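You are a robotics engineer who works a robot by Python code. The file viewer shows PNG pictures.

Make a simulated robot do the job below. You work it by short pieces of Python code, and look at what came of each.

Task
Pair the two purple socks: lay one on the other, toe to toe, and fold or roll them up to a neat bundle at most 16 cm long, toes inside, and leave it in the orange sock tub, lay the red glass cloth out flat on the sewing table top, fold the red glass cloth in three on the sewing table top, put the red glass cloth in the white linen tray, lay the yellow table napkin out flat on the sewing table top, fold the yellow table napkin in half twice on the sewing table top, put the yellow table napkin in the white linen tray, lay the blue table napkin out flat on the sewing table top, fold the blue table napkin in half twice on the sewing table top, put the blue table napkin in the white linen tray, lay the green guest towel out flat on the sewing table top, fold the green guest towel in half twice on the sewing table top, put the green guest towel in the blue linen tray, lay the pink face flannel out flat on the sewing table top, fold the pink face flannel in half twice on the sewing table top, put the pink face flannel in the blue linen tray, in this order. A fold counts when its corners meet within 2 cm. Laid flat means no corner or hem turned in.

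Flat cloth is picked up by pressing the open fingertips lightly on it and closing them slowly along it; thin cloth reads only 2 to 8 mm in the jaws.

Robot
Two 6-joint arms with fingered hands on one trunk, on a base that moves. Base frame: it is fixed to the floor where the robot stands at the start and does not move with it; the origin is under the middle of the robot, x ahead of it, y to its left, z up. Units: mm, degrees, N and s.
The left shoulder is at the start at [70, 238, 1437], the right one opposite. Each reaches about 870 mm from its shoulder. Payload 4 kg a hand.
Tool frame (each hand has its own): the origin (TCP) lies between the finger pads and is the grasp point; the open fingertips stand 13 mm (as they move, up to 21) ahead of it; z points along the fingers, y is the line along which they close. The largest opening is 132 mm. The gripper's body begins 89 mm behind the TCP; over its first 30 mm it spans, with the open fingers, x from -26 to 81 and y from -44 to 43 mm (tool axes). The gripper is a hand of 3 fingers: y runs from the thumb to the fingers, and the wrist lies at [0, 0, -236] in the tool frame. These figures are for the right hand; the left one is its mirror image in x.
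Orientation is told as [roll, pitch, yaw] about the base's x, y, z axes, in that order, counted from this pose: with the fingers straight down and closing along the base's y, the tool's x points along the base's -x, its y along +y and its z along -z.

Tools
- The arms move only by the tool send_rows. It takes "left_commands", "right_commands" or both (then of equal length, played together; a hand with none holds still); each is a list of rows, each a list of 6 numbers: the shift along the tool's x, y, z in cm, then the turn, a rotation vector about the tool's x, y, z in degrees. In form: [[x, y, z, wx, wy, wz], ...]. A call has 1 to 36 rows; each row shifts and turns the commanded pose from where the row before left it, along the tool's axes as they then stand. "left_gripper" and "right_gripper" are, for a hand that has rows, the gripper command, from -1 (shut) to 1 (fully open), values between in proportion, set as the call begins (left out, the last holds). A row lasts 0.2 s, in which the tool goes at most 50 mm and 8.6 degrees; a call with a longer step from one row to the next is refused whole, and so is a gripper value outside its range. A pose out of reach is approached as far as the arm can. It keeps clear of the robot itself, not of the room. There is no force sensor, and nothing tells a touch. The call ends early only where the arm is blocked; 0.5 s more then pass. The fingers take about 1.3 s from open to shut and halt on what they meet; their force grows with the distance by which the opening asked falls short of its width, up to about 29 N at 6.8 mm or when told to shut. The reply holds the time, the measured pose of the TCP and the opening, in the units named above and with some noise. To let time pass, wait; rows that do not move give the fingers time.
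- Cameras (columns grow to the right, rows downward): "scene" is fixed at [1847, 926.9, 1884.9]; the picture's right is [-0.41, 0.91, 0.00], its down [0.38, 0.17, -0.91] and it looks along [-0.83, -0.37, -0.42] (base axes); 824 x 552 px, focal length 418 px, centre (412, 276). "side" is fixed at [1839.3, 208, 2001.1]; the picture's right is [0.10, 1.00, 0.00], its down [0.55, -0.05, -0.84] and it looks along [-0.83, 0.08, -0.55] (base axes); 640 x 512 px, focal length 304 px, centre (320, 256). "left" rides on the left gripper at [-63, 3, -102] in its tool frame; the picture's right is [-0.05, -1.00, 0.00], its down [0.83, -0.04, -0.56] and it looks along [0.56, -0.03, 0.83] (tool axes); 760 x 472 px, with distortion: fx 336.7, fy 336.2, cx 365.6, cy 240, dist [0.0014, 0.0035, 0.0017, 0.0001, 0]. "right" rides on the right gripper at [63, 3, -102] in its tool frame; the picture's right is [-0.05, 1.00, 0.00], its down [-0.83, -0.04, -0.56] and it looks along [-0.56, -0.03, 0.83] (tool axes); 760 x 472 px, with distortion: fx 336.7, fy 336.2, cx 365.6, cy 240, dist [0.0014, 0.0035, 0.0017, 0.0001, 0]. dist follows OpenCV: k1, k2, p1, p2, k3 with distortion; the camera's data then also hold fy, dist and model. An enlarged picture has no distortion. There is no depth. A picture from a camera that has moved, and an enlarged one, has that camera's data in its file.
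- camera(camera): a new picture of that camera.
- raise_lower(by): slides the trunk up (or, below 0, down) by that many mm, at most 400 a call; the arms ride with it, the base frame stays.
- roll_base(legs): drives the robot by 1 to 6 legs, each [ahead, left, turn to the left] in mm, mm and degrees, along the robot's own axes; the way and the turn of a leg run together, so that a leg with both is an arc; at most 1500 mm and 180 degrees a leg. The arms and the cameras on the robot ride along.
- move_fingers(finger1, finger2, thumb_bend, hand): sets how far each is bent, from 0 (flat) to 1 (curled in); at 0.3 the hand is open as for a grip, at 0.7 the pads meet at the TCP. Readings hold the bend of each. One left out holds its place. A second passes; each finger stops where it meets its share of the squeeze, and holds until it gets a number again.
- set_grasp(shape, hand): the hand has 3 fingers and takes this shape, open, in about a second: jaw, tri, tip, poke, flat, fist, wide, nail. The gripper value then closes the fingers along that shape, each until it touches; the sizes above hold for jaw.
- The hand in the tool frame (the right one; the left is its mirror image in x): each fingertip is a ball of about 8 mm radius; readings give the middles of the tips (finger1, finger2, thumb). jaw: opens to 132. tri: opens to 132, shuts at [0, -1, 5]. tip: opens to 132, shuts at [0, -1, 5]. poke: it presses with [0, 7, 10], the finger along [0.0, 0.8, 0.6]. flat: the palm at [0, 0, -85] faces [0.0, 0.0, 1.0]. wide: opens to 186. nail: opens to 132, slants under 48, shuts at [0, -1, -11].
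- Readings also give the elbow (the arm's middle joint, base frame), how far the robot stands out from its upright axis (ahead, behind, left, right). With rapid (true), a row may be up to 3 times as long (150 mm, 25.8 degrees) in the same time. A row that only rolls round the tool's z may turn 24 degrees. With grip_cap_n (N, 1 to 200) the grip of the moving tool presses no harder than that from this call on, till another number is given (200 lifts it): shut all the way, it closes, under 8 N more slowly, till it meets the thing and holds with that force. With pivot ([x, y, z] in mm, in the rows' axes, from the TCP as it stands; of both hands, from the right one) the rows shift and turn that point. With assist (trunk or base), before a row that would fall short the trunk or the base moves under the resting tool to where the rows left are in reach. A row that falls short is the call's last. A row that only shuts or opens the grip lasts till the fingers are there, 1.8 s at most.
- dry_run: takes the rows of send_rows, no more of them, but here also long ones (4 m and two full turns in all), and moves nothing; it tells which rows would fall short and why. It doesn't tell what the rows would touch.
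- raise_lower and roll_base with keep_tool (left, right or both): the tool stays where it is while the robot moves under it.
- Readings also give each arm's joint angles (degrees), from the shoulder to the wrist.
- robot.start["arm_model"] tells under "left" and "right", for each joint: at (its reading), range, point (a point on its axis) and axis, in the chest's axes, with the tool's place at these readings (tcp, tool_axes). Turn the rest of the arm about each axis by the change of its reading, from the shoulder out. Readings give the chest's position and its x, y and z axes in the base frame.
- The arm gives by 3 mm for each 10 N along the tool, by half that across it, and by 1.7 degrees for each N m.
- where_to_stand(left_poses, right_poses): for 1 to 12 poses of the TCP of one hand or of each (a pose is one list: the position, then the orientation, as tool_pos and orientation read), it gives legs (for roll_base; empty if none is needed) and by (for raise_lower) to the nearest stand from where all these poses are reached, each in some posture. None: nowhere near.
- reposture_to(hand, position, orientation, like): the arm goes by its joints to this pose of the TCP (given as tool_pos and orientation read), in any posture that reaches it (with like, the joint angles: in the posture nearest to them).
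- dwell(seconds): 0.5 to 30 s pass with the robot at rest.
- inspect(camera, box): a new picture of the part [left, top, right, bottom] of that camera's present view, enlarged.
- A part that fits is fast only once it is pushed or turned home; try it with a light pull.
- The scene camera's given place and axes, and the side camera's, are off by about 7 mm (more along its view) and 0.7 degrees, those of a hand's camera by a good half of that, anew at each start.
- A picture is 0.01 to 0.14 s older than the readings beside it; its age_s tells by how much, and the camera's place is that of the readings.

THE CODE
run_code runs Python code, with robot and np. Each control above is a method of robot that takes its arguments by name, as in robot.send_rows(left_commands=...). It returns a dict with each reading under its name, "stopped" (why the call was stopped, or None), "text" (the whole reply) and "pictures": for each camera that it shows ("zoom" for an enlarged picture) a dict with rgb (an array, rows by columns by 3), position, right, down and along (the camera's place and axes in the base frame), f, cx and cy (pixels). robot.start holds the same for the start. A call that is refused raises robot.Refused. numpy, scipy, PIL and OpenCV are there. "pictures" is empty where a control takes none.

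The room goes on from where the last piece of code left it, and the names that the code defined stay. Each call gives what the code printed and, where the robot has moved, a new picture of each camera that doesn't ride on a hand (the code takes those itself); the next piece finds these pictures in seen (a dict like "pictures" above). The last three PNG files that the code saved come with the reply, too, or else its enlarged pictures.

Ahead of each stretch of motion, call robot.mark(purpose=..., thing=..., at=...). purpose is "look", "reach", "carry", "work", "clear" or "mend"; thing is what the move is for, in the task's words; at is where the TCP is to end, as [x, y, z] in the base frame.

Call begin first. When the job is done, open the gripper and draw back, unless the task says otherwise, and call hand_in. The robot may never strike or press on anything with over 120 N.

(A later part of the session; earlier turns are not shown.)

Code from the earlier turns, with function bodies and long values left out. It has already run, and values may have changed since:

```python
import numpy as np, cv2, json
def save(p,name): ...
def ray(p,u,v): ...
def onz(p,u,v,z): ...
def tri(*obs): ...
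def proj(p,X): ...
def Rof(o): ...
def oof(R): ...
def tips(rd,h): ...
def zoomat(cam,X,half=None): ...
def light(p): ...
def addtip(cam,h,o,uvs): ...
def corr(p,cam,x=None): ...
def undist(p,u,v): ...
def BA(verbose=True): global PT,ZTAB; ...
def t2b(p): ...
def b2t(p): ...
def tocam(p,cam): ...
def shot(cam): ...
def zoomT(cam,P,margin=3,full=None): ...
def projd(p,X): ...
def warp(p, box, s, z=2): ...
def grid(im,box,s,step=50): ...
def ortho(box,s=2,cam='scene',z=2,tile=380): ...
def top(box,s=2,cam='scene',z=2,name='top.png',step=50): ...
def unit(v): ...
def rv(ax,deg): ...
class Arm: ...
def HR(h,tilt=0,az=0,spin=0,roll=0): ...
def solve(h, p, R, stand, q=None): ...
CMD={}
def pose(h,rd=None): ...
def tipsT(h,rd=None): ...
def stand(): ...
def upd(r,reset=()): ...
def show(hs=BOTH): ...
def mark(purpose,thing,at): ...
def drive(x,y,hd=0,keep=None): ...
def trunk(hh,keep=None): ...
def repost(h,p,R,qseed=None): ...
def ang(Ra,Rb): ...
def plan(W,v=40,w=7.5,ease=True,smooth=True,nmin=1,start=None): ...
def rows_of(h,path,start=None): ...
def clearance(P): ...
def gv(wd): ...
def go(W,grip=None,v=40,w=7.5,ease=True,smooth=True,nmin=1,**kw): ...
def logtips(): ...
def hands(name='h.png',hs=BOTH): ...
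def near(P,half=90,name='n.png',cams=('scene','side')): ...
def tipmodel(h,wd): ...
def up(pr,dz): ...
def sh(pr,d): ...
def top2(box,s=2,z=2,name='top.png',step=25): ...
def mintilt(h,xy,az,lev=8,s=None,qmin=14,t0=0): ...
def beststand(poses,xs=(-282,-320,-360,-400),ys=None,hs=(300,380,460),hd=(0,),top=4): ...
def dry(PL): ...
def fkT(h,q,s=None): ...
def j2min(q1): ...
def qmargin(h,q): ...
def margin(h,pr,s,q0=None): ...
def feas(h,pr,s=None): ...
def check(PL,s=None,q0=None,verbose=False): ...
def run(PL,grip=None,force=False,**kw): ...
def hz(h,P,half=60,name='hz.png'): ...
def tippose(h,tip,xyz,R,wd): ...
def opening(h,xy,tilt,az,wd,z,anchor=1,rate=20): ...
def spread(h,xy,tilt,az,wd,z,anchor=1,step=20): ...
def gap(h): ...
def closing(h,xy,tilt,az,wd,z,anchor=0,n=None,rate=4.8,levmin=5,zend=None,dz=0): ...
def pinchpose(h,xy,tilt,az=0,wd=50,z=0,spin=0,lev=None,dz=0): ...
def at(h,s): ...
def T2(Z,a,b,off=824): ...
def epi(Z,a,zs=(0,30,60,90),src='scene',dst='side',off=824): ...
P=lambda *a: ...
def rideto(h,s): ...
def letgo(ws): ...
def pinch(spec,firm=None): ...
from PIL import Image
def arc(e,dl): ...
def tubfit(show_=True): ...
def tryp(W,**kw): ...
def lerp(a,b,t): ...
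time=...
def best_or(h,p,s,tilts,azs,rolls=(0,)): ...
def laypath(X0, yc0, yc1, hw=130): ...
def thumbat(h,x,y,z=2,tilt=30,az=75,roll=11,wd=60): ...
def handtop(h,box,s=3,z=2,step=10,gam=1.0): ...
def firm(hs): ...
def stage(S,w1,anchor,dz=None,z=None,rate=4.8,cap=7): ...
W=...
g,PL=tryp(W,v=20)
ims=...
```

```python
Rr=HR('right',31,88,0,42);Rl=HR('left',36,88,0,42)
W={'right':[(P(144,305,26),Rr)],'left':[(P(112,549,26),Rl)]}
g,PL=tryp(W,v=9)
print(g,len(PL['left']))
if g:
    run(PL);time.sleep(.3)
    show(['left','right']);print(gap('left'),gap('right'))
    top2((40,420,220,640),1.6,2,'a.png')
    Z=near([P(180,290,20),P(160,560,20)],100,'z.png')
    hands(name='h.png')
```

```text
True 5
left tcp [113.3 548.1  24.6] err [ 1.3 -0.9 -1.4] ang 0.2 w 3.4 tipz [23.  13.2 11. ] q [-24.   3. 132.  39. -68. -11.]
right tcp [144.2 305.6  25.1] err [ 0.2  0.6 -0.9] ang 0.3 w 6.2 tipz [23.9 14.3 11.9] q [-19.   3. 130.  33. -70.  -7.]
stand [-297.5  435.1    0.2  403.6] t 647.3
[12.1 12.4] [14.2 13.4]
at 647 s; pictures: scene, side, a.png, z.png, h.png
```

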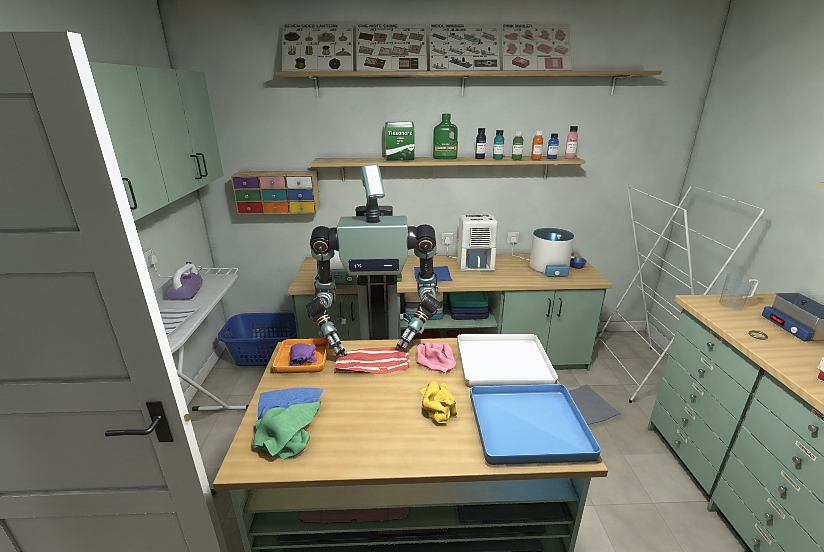

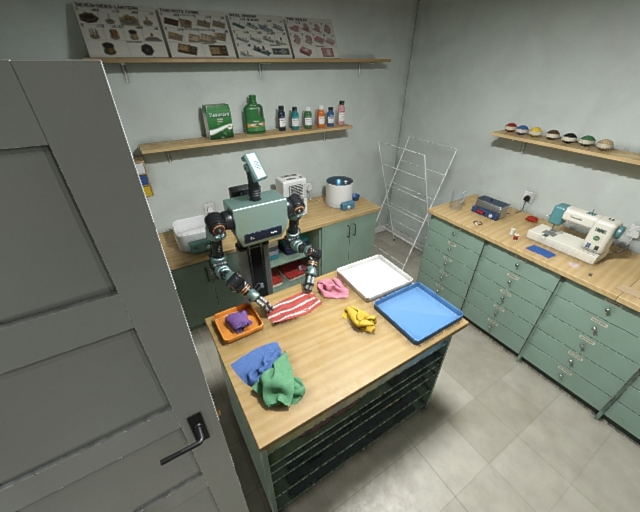

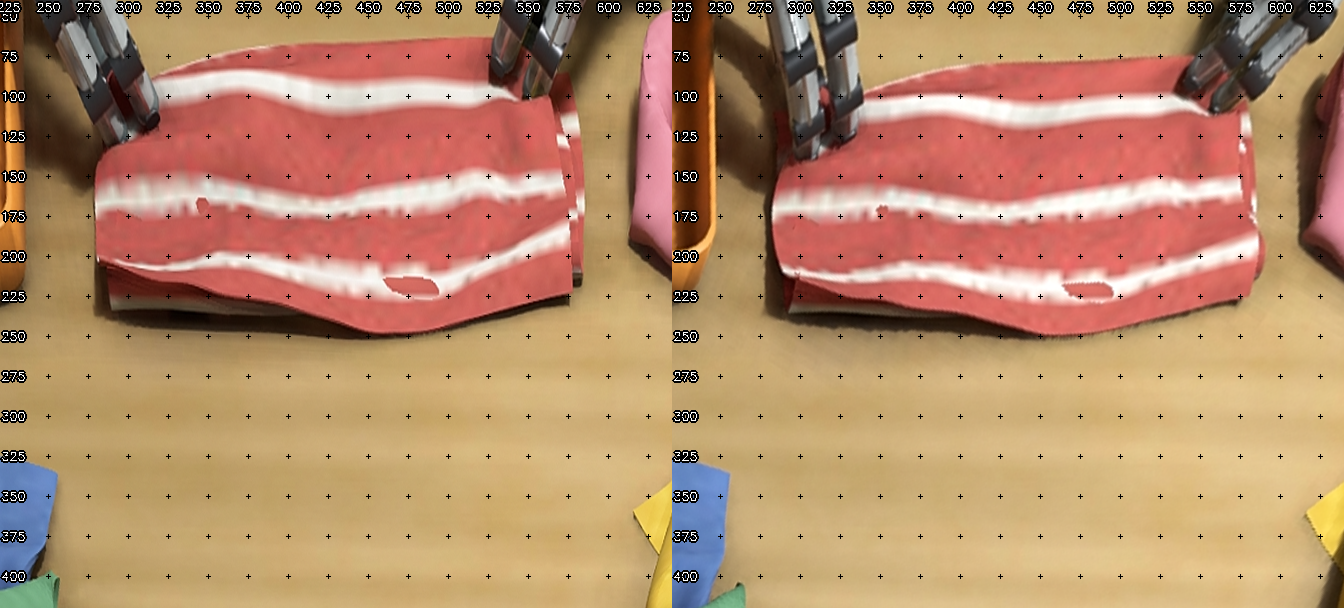

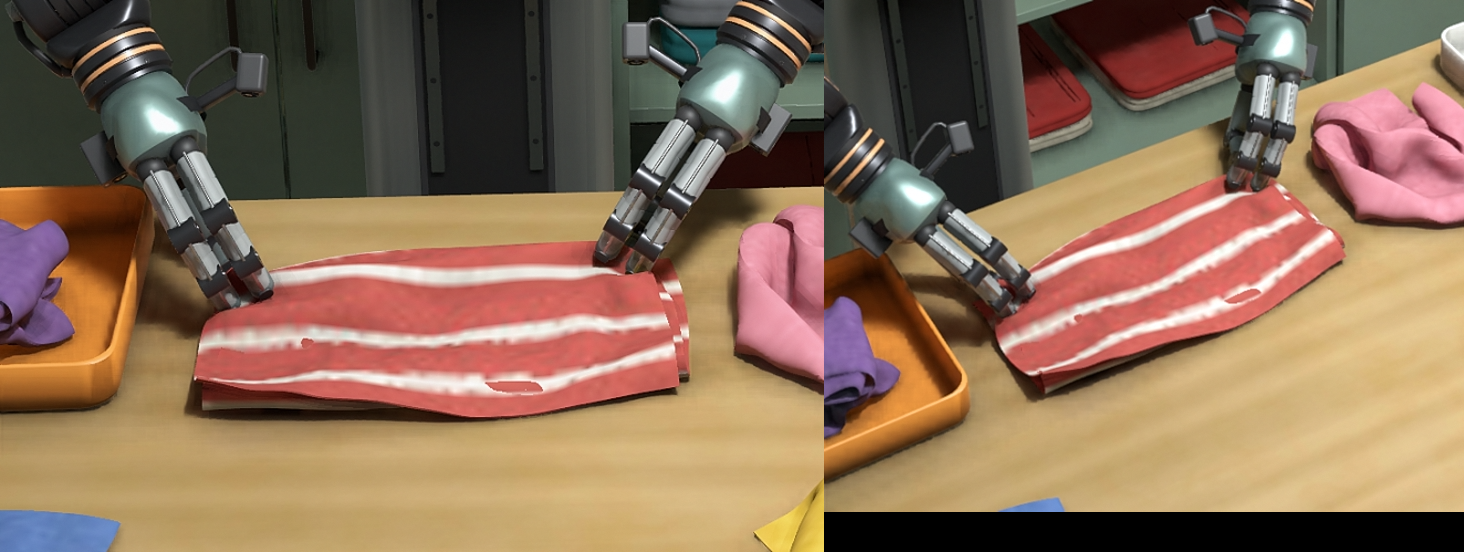

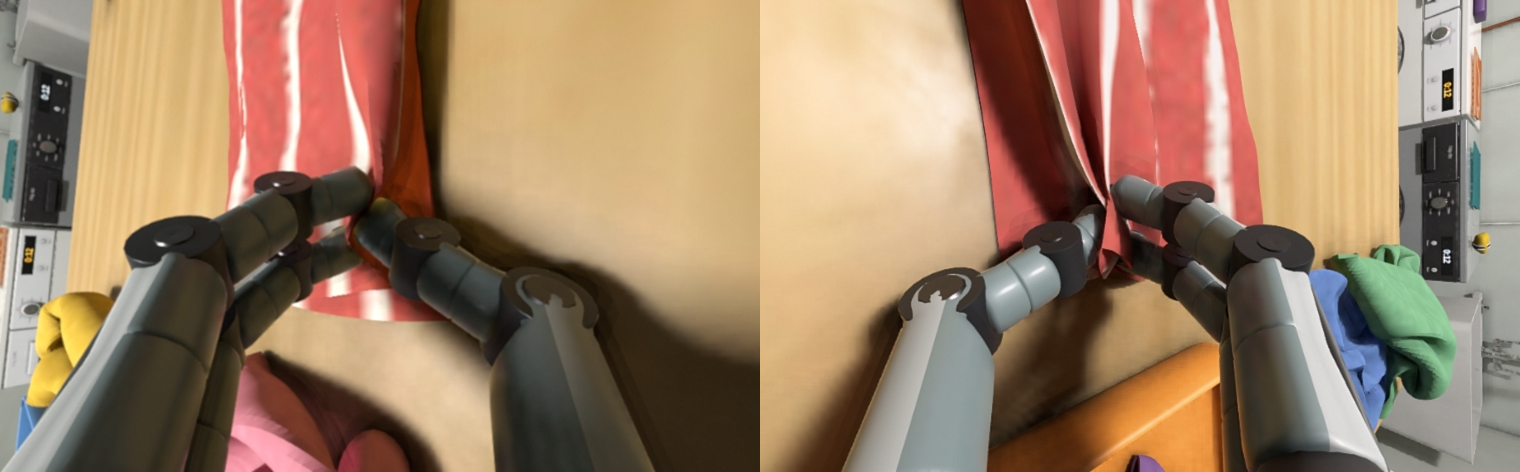

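```python
mark('clear','red glass cloth',P(110,290,80))
W={'right':[(P(142,304,30),Rr),(P(124,296,33),Rr),(P(112,290,50),HR('right',31,88,0,36)),(P(120,288,85),HR('right',30,88,0,24))],
   'left':[(P(110,551,30),Rl),(P(94,562,33),Rl),(P(86,570,52),HR('left',35,88,0,36)),(P(100,574,88),HR('left',32,88,0,24))]}
g,PL=tryp(W,v=[3,9,14,20])
print(g,len(PL['left']))
if g:
    run(PL,grip={'left':28,'right':28},grip_cap_n=200);time.sleep(1)
    show(['left','right'])
    top2((40,420,220,640),1.6,2,'a.png')
    Z=near([P(180,290,20),P(160,560,20)],100,'z.png')
    hands(name='h.png')
```

```text
True 9
left tcp [103.1 571.5  86.2] err [ 3.1 -2.5 -1.8] ang 0.4 w 29.3 tipz [89.5 77.9 65.1] q [ -8.  12. 139.  41. -98.  18.]
right tcp [121.2 289.5  83.5] err [ 1.2  1.5 -1.5] ang 0.3 w 28.9 tipz [85.8 74.1 62.8] q [ -5.  12. 136.  40. -99.  17.]
stand [-296.4  434.8    0.2  404.1] t 650.3
at 650 s; pictures: scene, side, a.png, z.png, h.png
```

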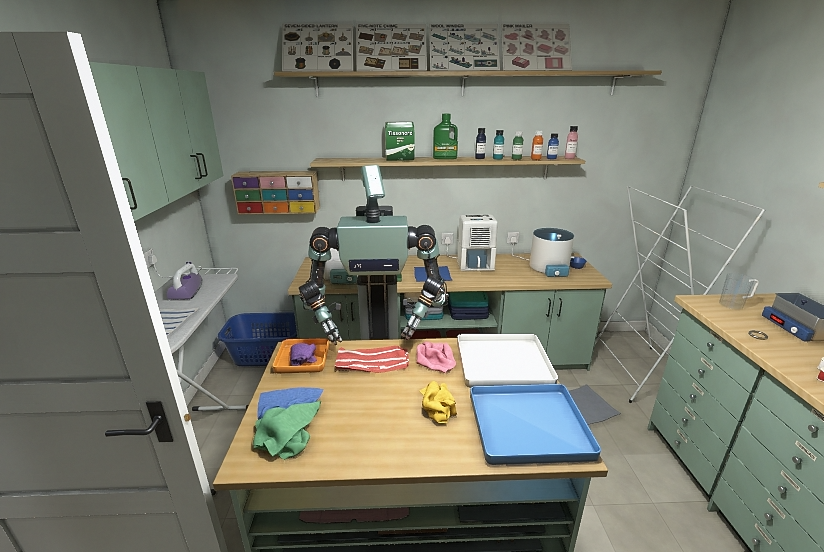

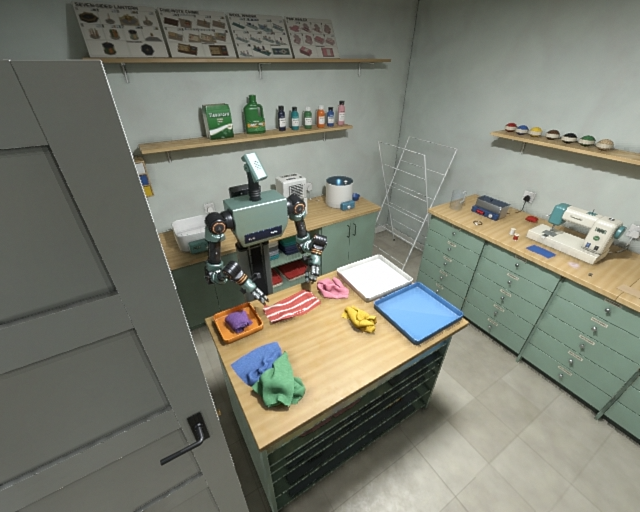

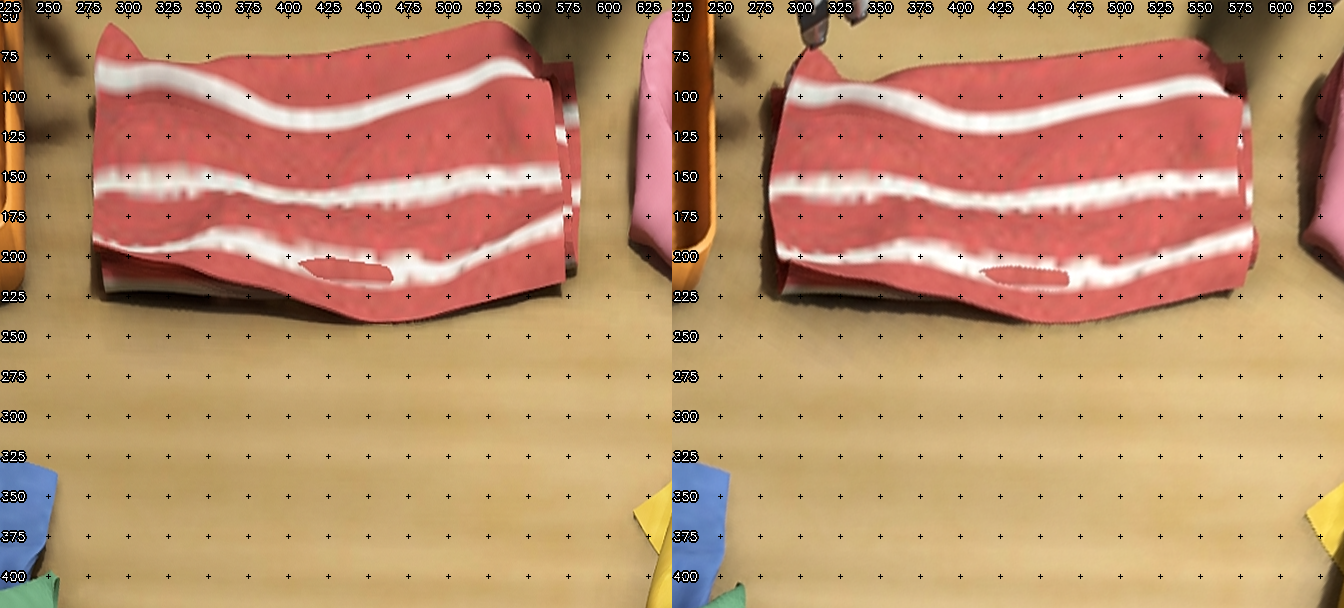

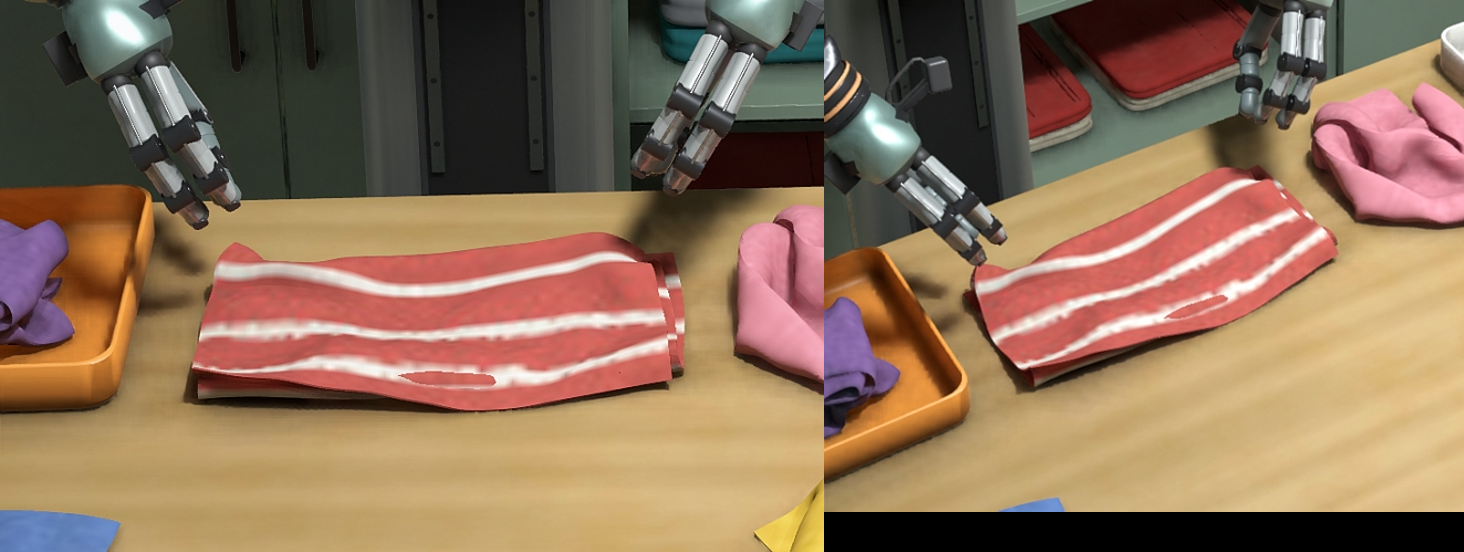

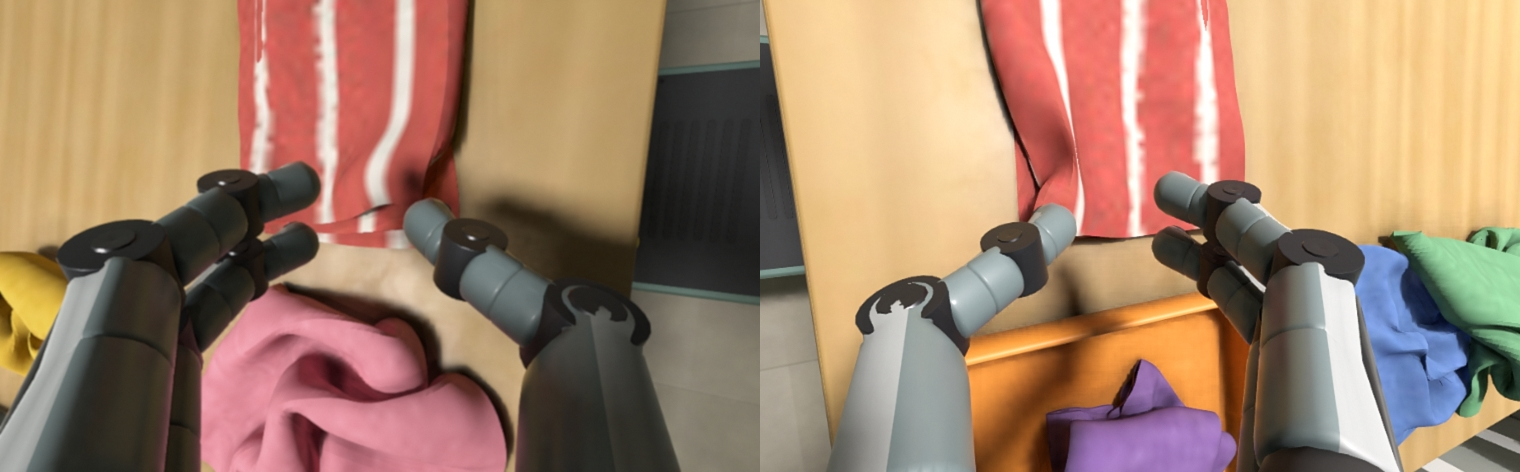

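```python
Z1=near([P(155,290,15)],85,'z.png');Z2=near([P(150,570,15)],85,'y.png')
ims=[]
for h,box in (('right',(60,250,260,400)),('left',(60,250,460,600))):
    ims+= [handtop(h,box,2.6,2,gam=.7),handtop(h,box,2.6,22,gam=.7)]
Image.fromarray(np.hstack(ims)).save('a.png')
```

```text
at 650 s; pictures: z.png, y.png, a.png
```

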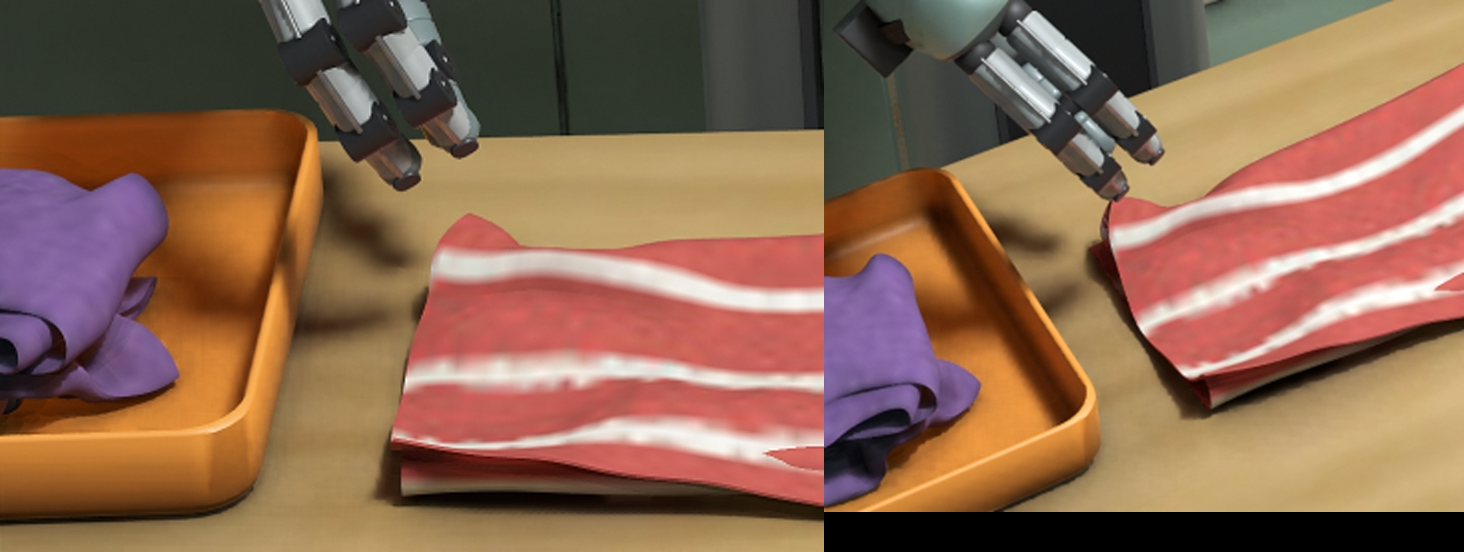

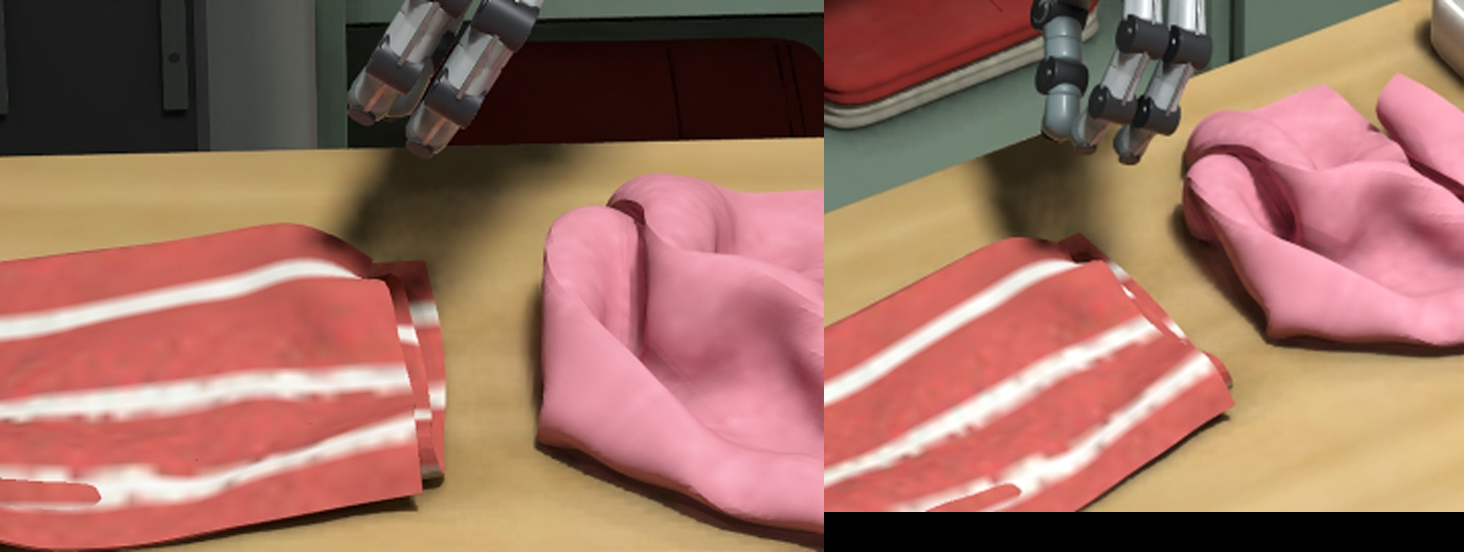

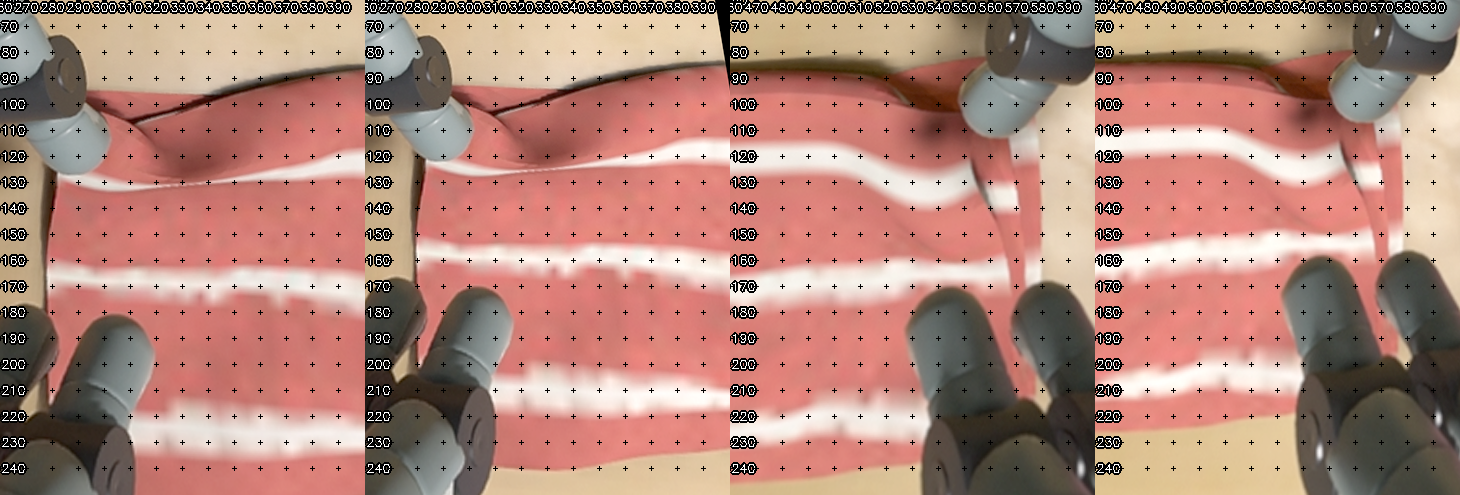

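```python
print('R crest',T2(Z1,(470,214),(1113,200)))
print('R near corner',onz(Z1['side'],1087-824,248,3))
print('R far corner',T2(Z1,(391,441),(1184,380)))
print('R crease low',T2(Z1,(401,494),(1212,408)),'crease top',T2(Z1,(401,455),(1208,380)))
print('L near corner',T2(Z2,(426,261),(1079,234)))
print('L top hem kink',T2(Z2,(387,281),(1106,262)))
print('L far corner',T2(Z2,(421,492),(1233,405)))
print('L crease',T2(Z2,(442,474),(1232,380)))
print('L crest',T2(Z2,(295,223),(1022,236)))
```

```text
R crest (array([ 99.2, 295.9,  30.5]), [1.0, 1.0])
R near corner [ 96.6 280.5   3. ]
R far corner (array([212.4, 281.1,  15.4]), [1.4, 1.4])
R crease low (array([229.6, 286.6,   7.7]), [0.2, 0.2]) crease top (array([225.8, 287.4,  21.4]), [0.3, 0.3])
L near corner (array([ 78.6, 577.9,   0.8]), [0.6, 0.6])
L top hem kink (array([129.9, 563. ,  27.4]), [0.8, 0.8])
L far corner (array([225.6, 572.1,   9. ]), [0.4, 0.4])
L crease (array([211.8, 580.1,   7.6]), [1.0, 1.0])
L crest (array([107. , 531.8,  38.5]), [0.5, 0.5])
at 650 s; pictures: none, as the robot has not moved
```

```python
a={'right':thumbat('right',110,314,8,31,75,14,44),'left':thumbat('left',108,532,8,35,75,14,44)}
b={'right':thumbat('right',112,298,7,31,75,14,44),'left':thumbat('left',97,552,7,35,75,14,44)}
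W={h:[sh(a[h],[8,0,45]),sh(a[h],[4,0,20]),a[h]] for h in a}
g,PL=tryp(W,v=[20,15,7])
print(g,len(PL['left']))
if g:
    mark('work','red glass cloth',b['right'][0]);run(PL,grip={'left':44,'right':44})
    run(plan({h:[b[h]] for h in b},v=6));show(['left','right'])
    top2((40,300,220,640),1.6,2,'a.png')
    hands(name='h.png')
```

```text
True 9
left tcp [126.3 557.4  23.1] err [ 1.6 -4.5 -2.7] ang 0.7 w 44.0 tipz [24.9 11.5  4.4] q [ -8.   2. 128.  32. -95.  22.]
right tcp [138.9 289.7  26.4] err [-0.8  1.4  0.5] ang 0.7 w 44.4 tipz [26.9 16.1  8.6] q [ -5.   5. 126.  31. -97.  24.]
stand [-297.1  434.5    0.2  403.5] t 654.7
at 655 s; pictures: scene, side, a.png, h.png
```

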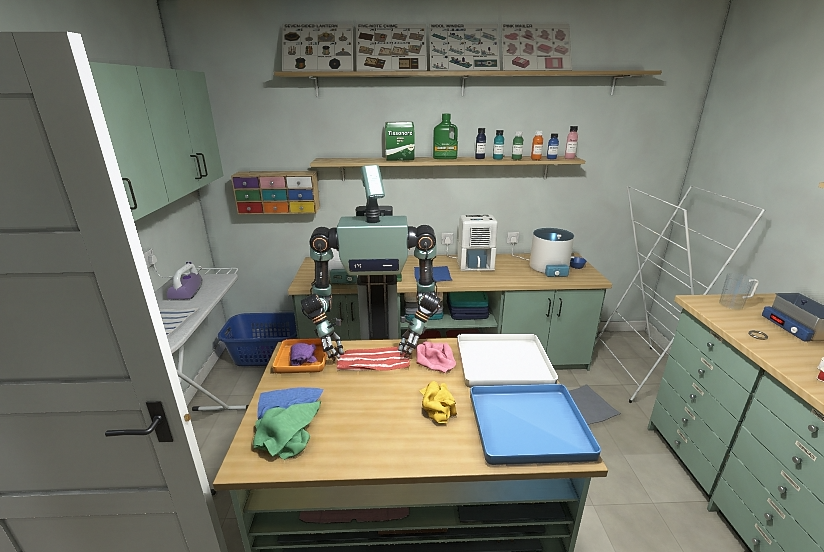

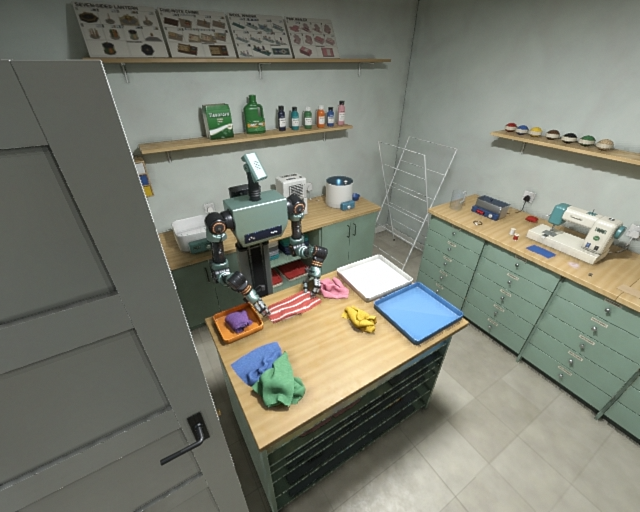

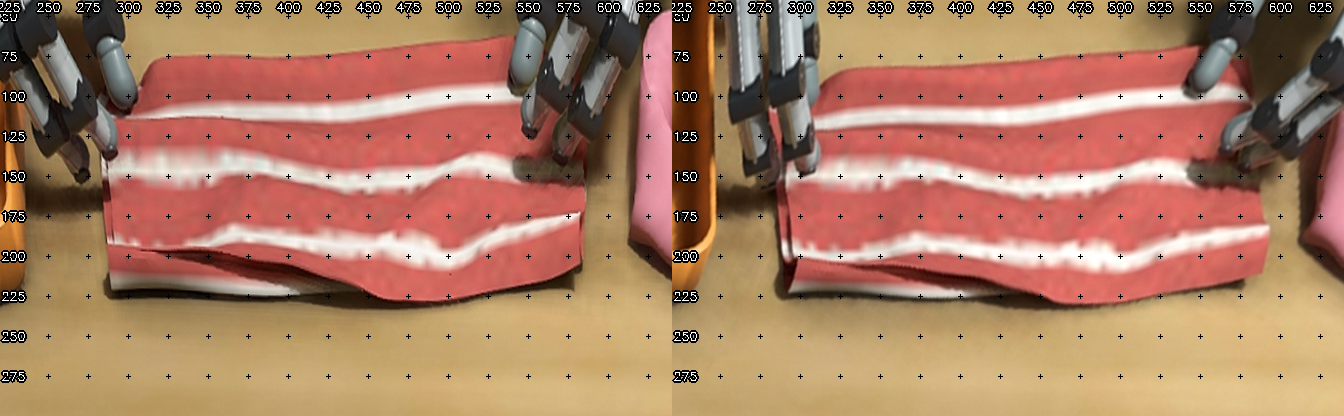

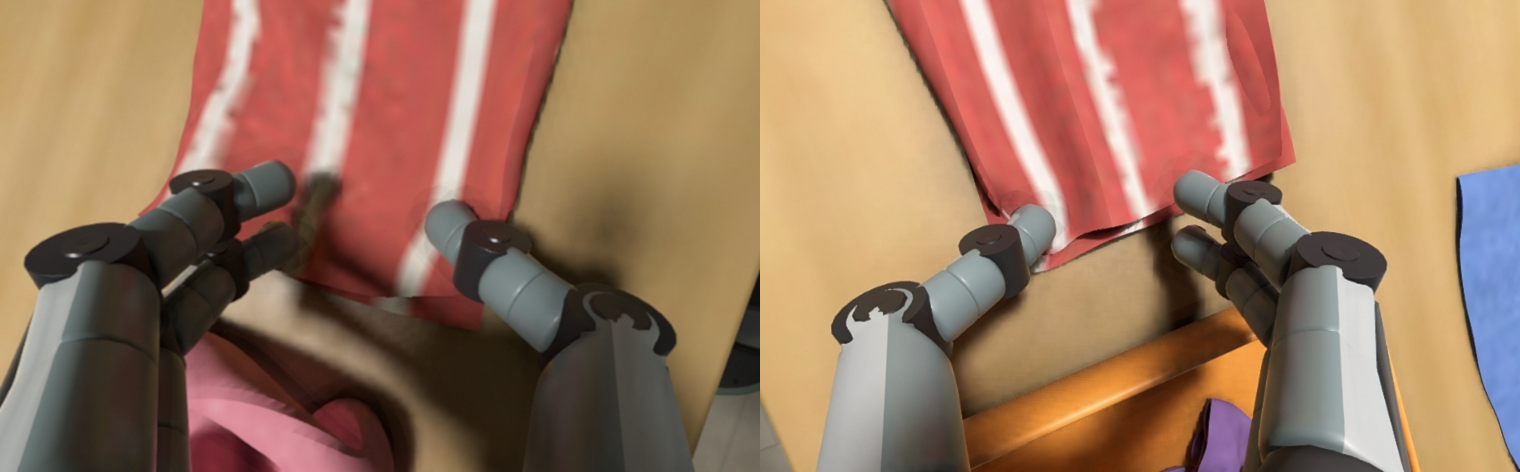

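```python
res=[]
for bx in (-450,-500,-550,-600):
  for hh in (330,400):
    s=(bx,435,0,hh)
    row=[]
    for t,r in ((25,70),(35,70),(45,70),(35,55)):
        row.append(round(float(min(margin('right',(P(-22,312,0),HR('right',t,88,0,r)),s),margin('right',(P(-65,300,5),HR('right',t,88,0,r)),s))),1))
    sl=[round(float(margin('right',thumbat('right',x,320,2,26,80,12,44),s)),1) for x in (150,30)]
    hi=round(float(margin('right',(P(20,312,215),HR('right',35,88,0,45)),s)),1)
    print(bx,hh,row,sl,hi)
```

```text
-450 330 [-2.5, 4.6, 7.5, 1.5] [11.9, 0.3] 1.2
-450 400 [4.7, 12.5, 15.3, 8.7] [20.0, 8.3] 1.6
-500 330 [1.4, 7.7, 10.9, 5.3] [18.8, 4.6] 7.2
-500 400 [6.6, 15.4, 18.5, 12.0] [27.6, 12.4] 7.6
-550 330 [4.7, 11.7, 15.1, 9.8] [21.1, 9.6] 10.9
-550 400 [8.4, 19.0, 22.4, 16.2] [14.4, 17.6] 13.8
-600 330 [7.4, 16.3, 20.0, 15.0] [-27.1, 15.8] 15.2
-600 400 [10.0, 23.3, 27.2, 21.0] [-39.0, 24.4] 20.6
at 655 s; pictures: none, as the robot has not moved
```

```python
mark('clear','red glass cloth',P(150,290,85))
W={h:[up(CMD[h],14),sh(CMD[h],[14,0,62])] for h in ('left','right')}
g,PL=tryp(W,v=[10,22])
if g: run(PL)
upd(robot.dwell(seconds=1.0))
top2((30,300,220,640),1.6,2,'a.png')
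Z1=near([P(150,295,15)],85,'z.png');Z2=near([P(145,575,15)],85,'y.png')
```

```text
at 657 s; pictures: scene, side, a.png, z.png, y.png
```

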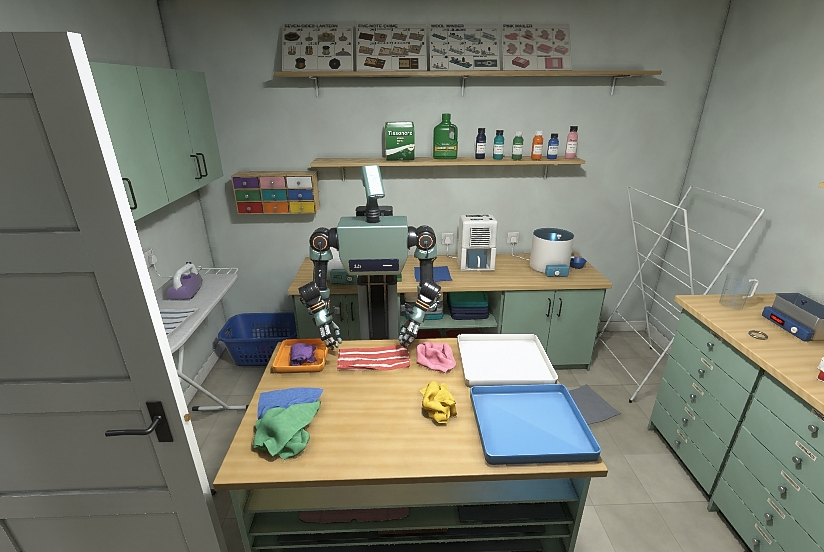

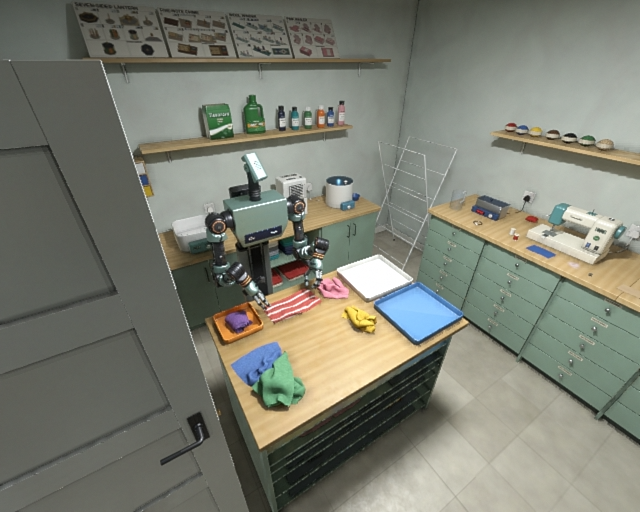

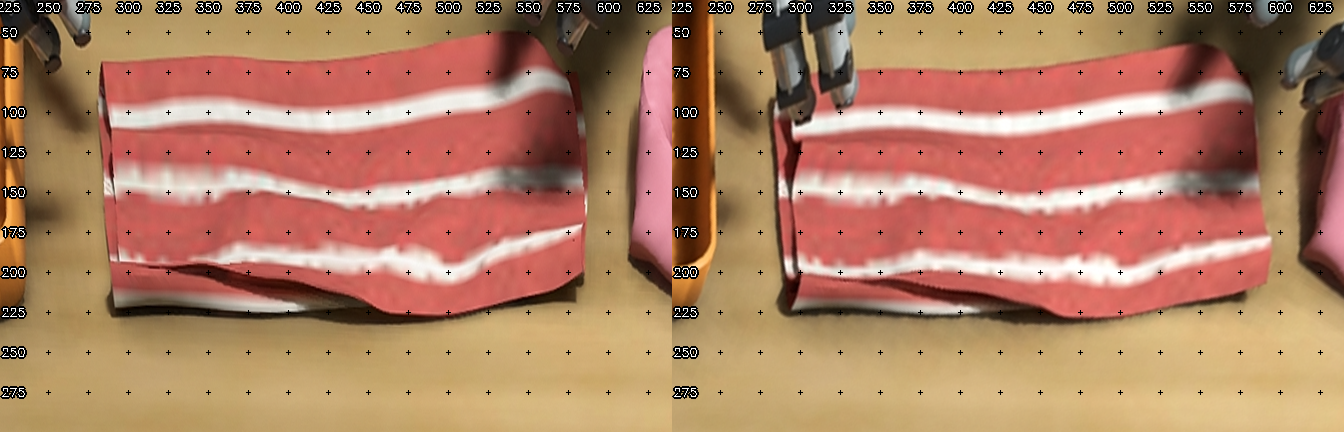

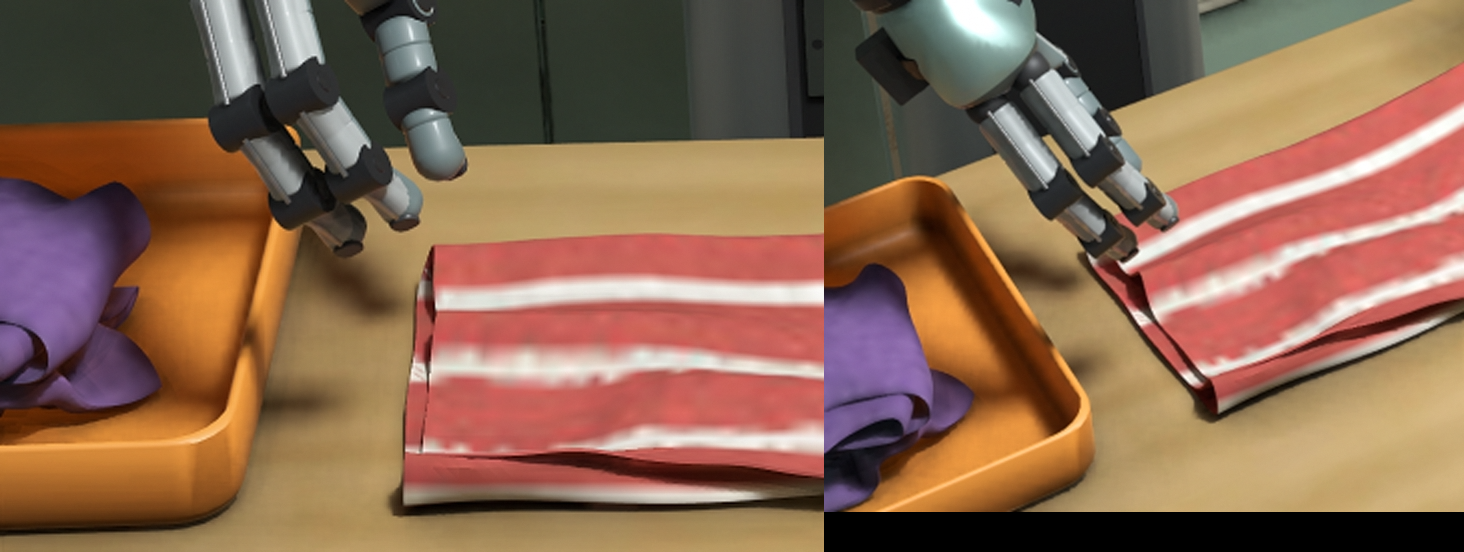

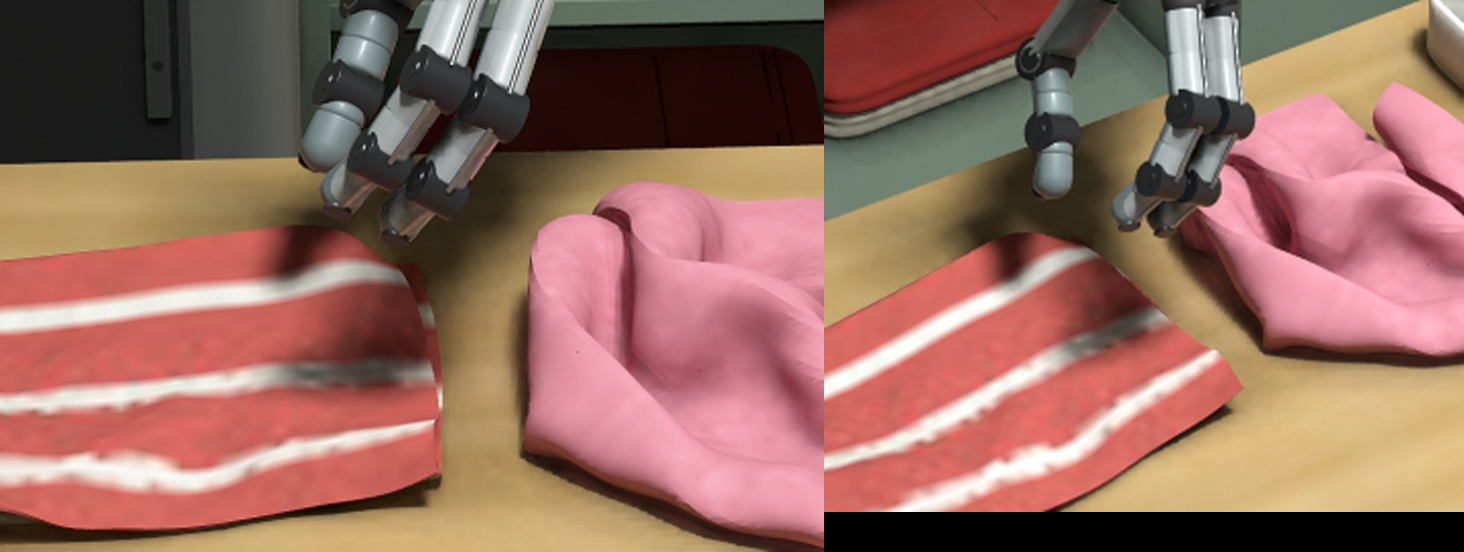

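```python
Z1=near([P(155,300,15)],72,'z.png');hands(name='h.png')
print('L far corner',T2(Z2,(437,470),(1243,388)),'L crease bottom',onz(Z2['scene'],430,486,3))
print('L near',onz(Z2['scene'],416,263,2))
ims=[]
for h,box in (('right',(60,250,260,400)),('left',(50,240,480,620))):
    ims+= [handtop(h,box,2.6,2,gam=.7),handtop(h,box,2.6,20,gam=.7)]
Image.fromarray(np.hstack(ims)).save('a.png')
```

```text
L far corner (array([220. , 582.5,  16.7]), [0.9, 0.9]) L crease bottom [208.7 580.8   3. ]
L near [ 75.3 580.    2. ]
at 657 s; pictures: z.png, h.png, a.png
```

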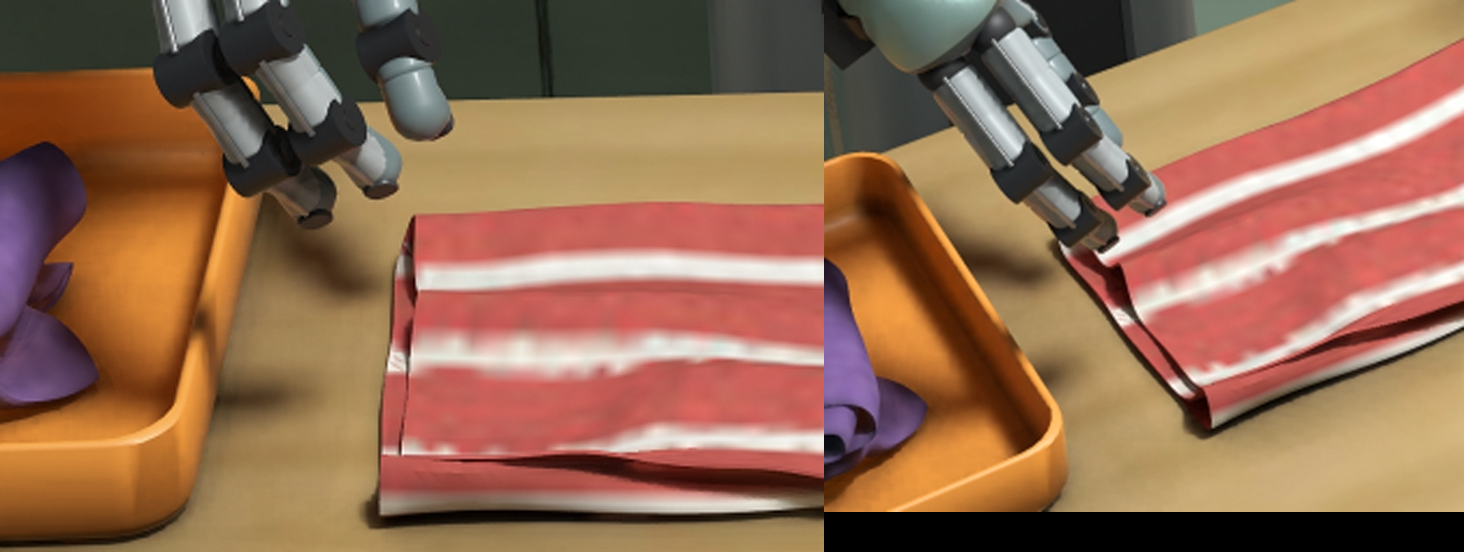

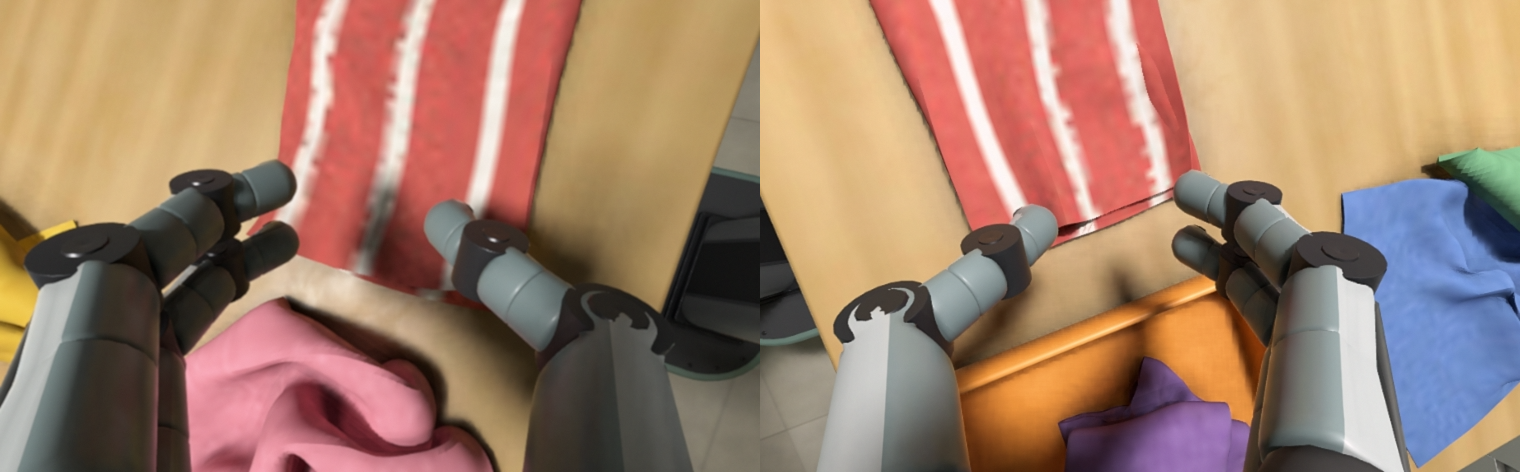

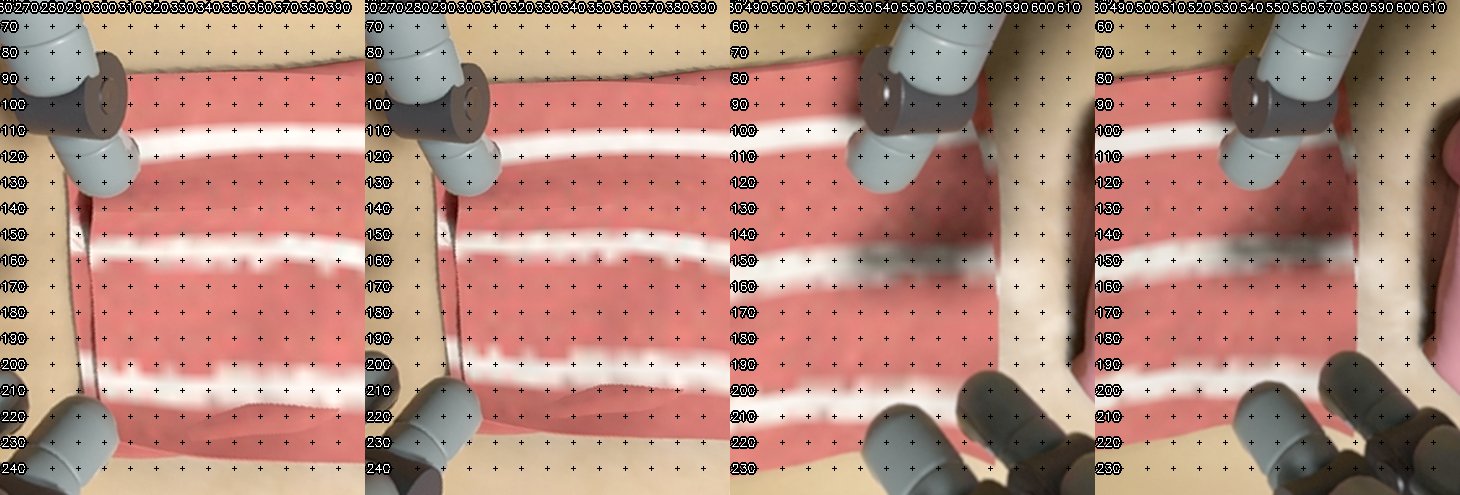

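```python
mark('reach','red glass cloth',P(175,305,25))
drive(-520,435,0,keep='both');show(['left','right'])
a={'right':thumbat('right',146,322,2,26,80,17,44),'left':thumbat('left',131,548,2,26,80,17,44)}
b={'right':thumbat('right',18,320,2,26,80,17,44),'left':thumbat('left',19,550,2,26,80,17,44)}
g,PL=tryp({h:[up(a[h],26),a[h]] for h in a},v=[22,7])
print(g,len(PL['left']))
if g:
    run(PL);show(['left','right'])
    mark('carry','red glass cloth',b['right'][0])
    g,PL=tryp({h:[b[h]] for h in b},v=12)
    if g: run(PL)
    show(['left','right'])
    Z=near([P(20,300,0),P(20,570,0)],100,'z.png')
    top2((-80,220,220,640),1.6,2,'a.png')
    hands(name='h.png')
```

```text
left tcp [141.4 559.   84.5] err [0. 0. 0.] ang 0.0 w 43.8 tipz [86.2 73.  65.8] q [ 36.   1.  81.  31. -93.  19.]
right tcp [154.9 288.6  86.8] err [0. 0. 0.] ang 0.0 w 43.4 tipz [87.3 76.7 68.9] q [ 39.   2.  77.  28. -94.  18.]
stand [-515.7  436.     0.1  402.5] t 662.6
True 8
left tcp [159.2 554.1  25.2] err [ 0.4 -0.7  2.6] ang 0.4 w 43.5 tipz [26.7 16.6  5. ] q [ 37.  -3.  70.  20. -86.  10.]
right tcp [173.8 314.1  26.2] err [ 0.  -1.2  3.6] ang 0.1 w 43.4 tipz [27.  18.3  6.5] q [ 40.  -3.  65.  20. -84.   9.]
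stand [-515.5  434.7    0.1  403.1] t 664.7
left tcp [ 48.4 556.4  27. ] err [ 1.6 -0.3  4.4] ang 0.5 w 44.1 tipz [28.6 18.5  7.2] q [ 17.  -4. 101.  19. -96.  12.]
right tcp [ 46.5 313.   25.5] err [ 0.7 -0.2  2.9] ang 0.2 w 44.6 tipz [26.3 17.7  5.6] q [ 17.  -5. 101.  18. -97.  12.]
stand [-516.1  434.7    0.1  402.6] t 667.6
at 668 s; pictures: scene, side, z.png, a.png, h.png
```

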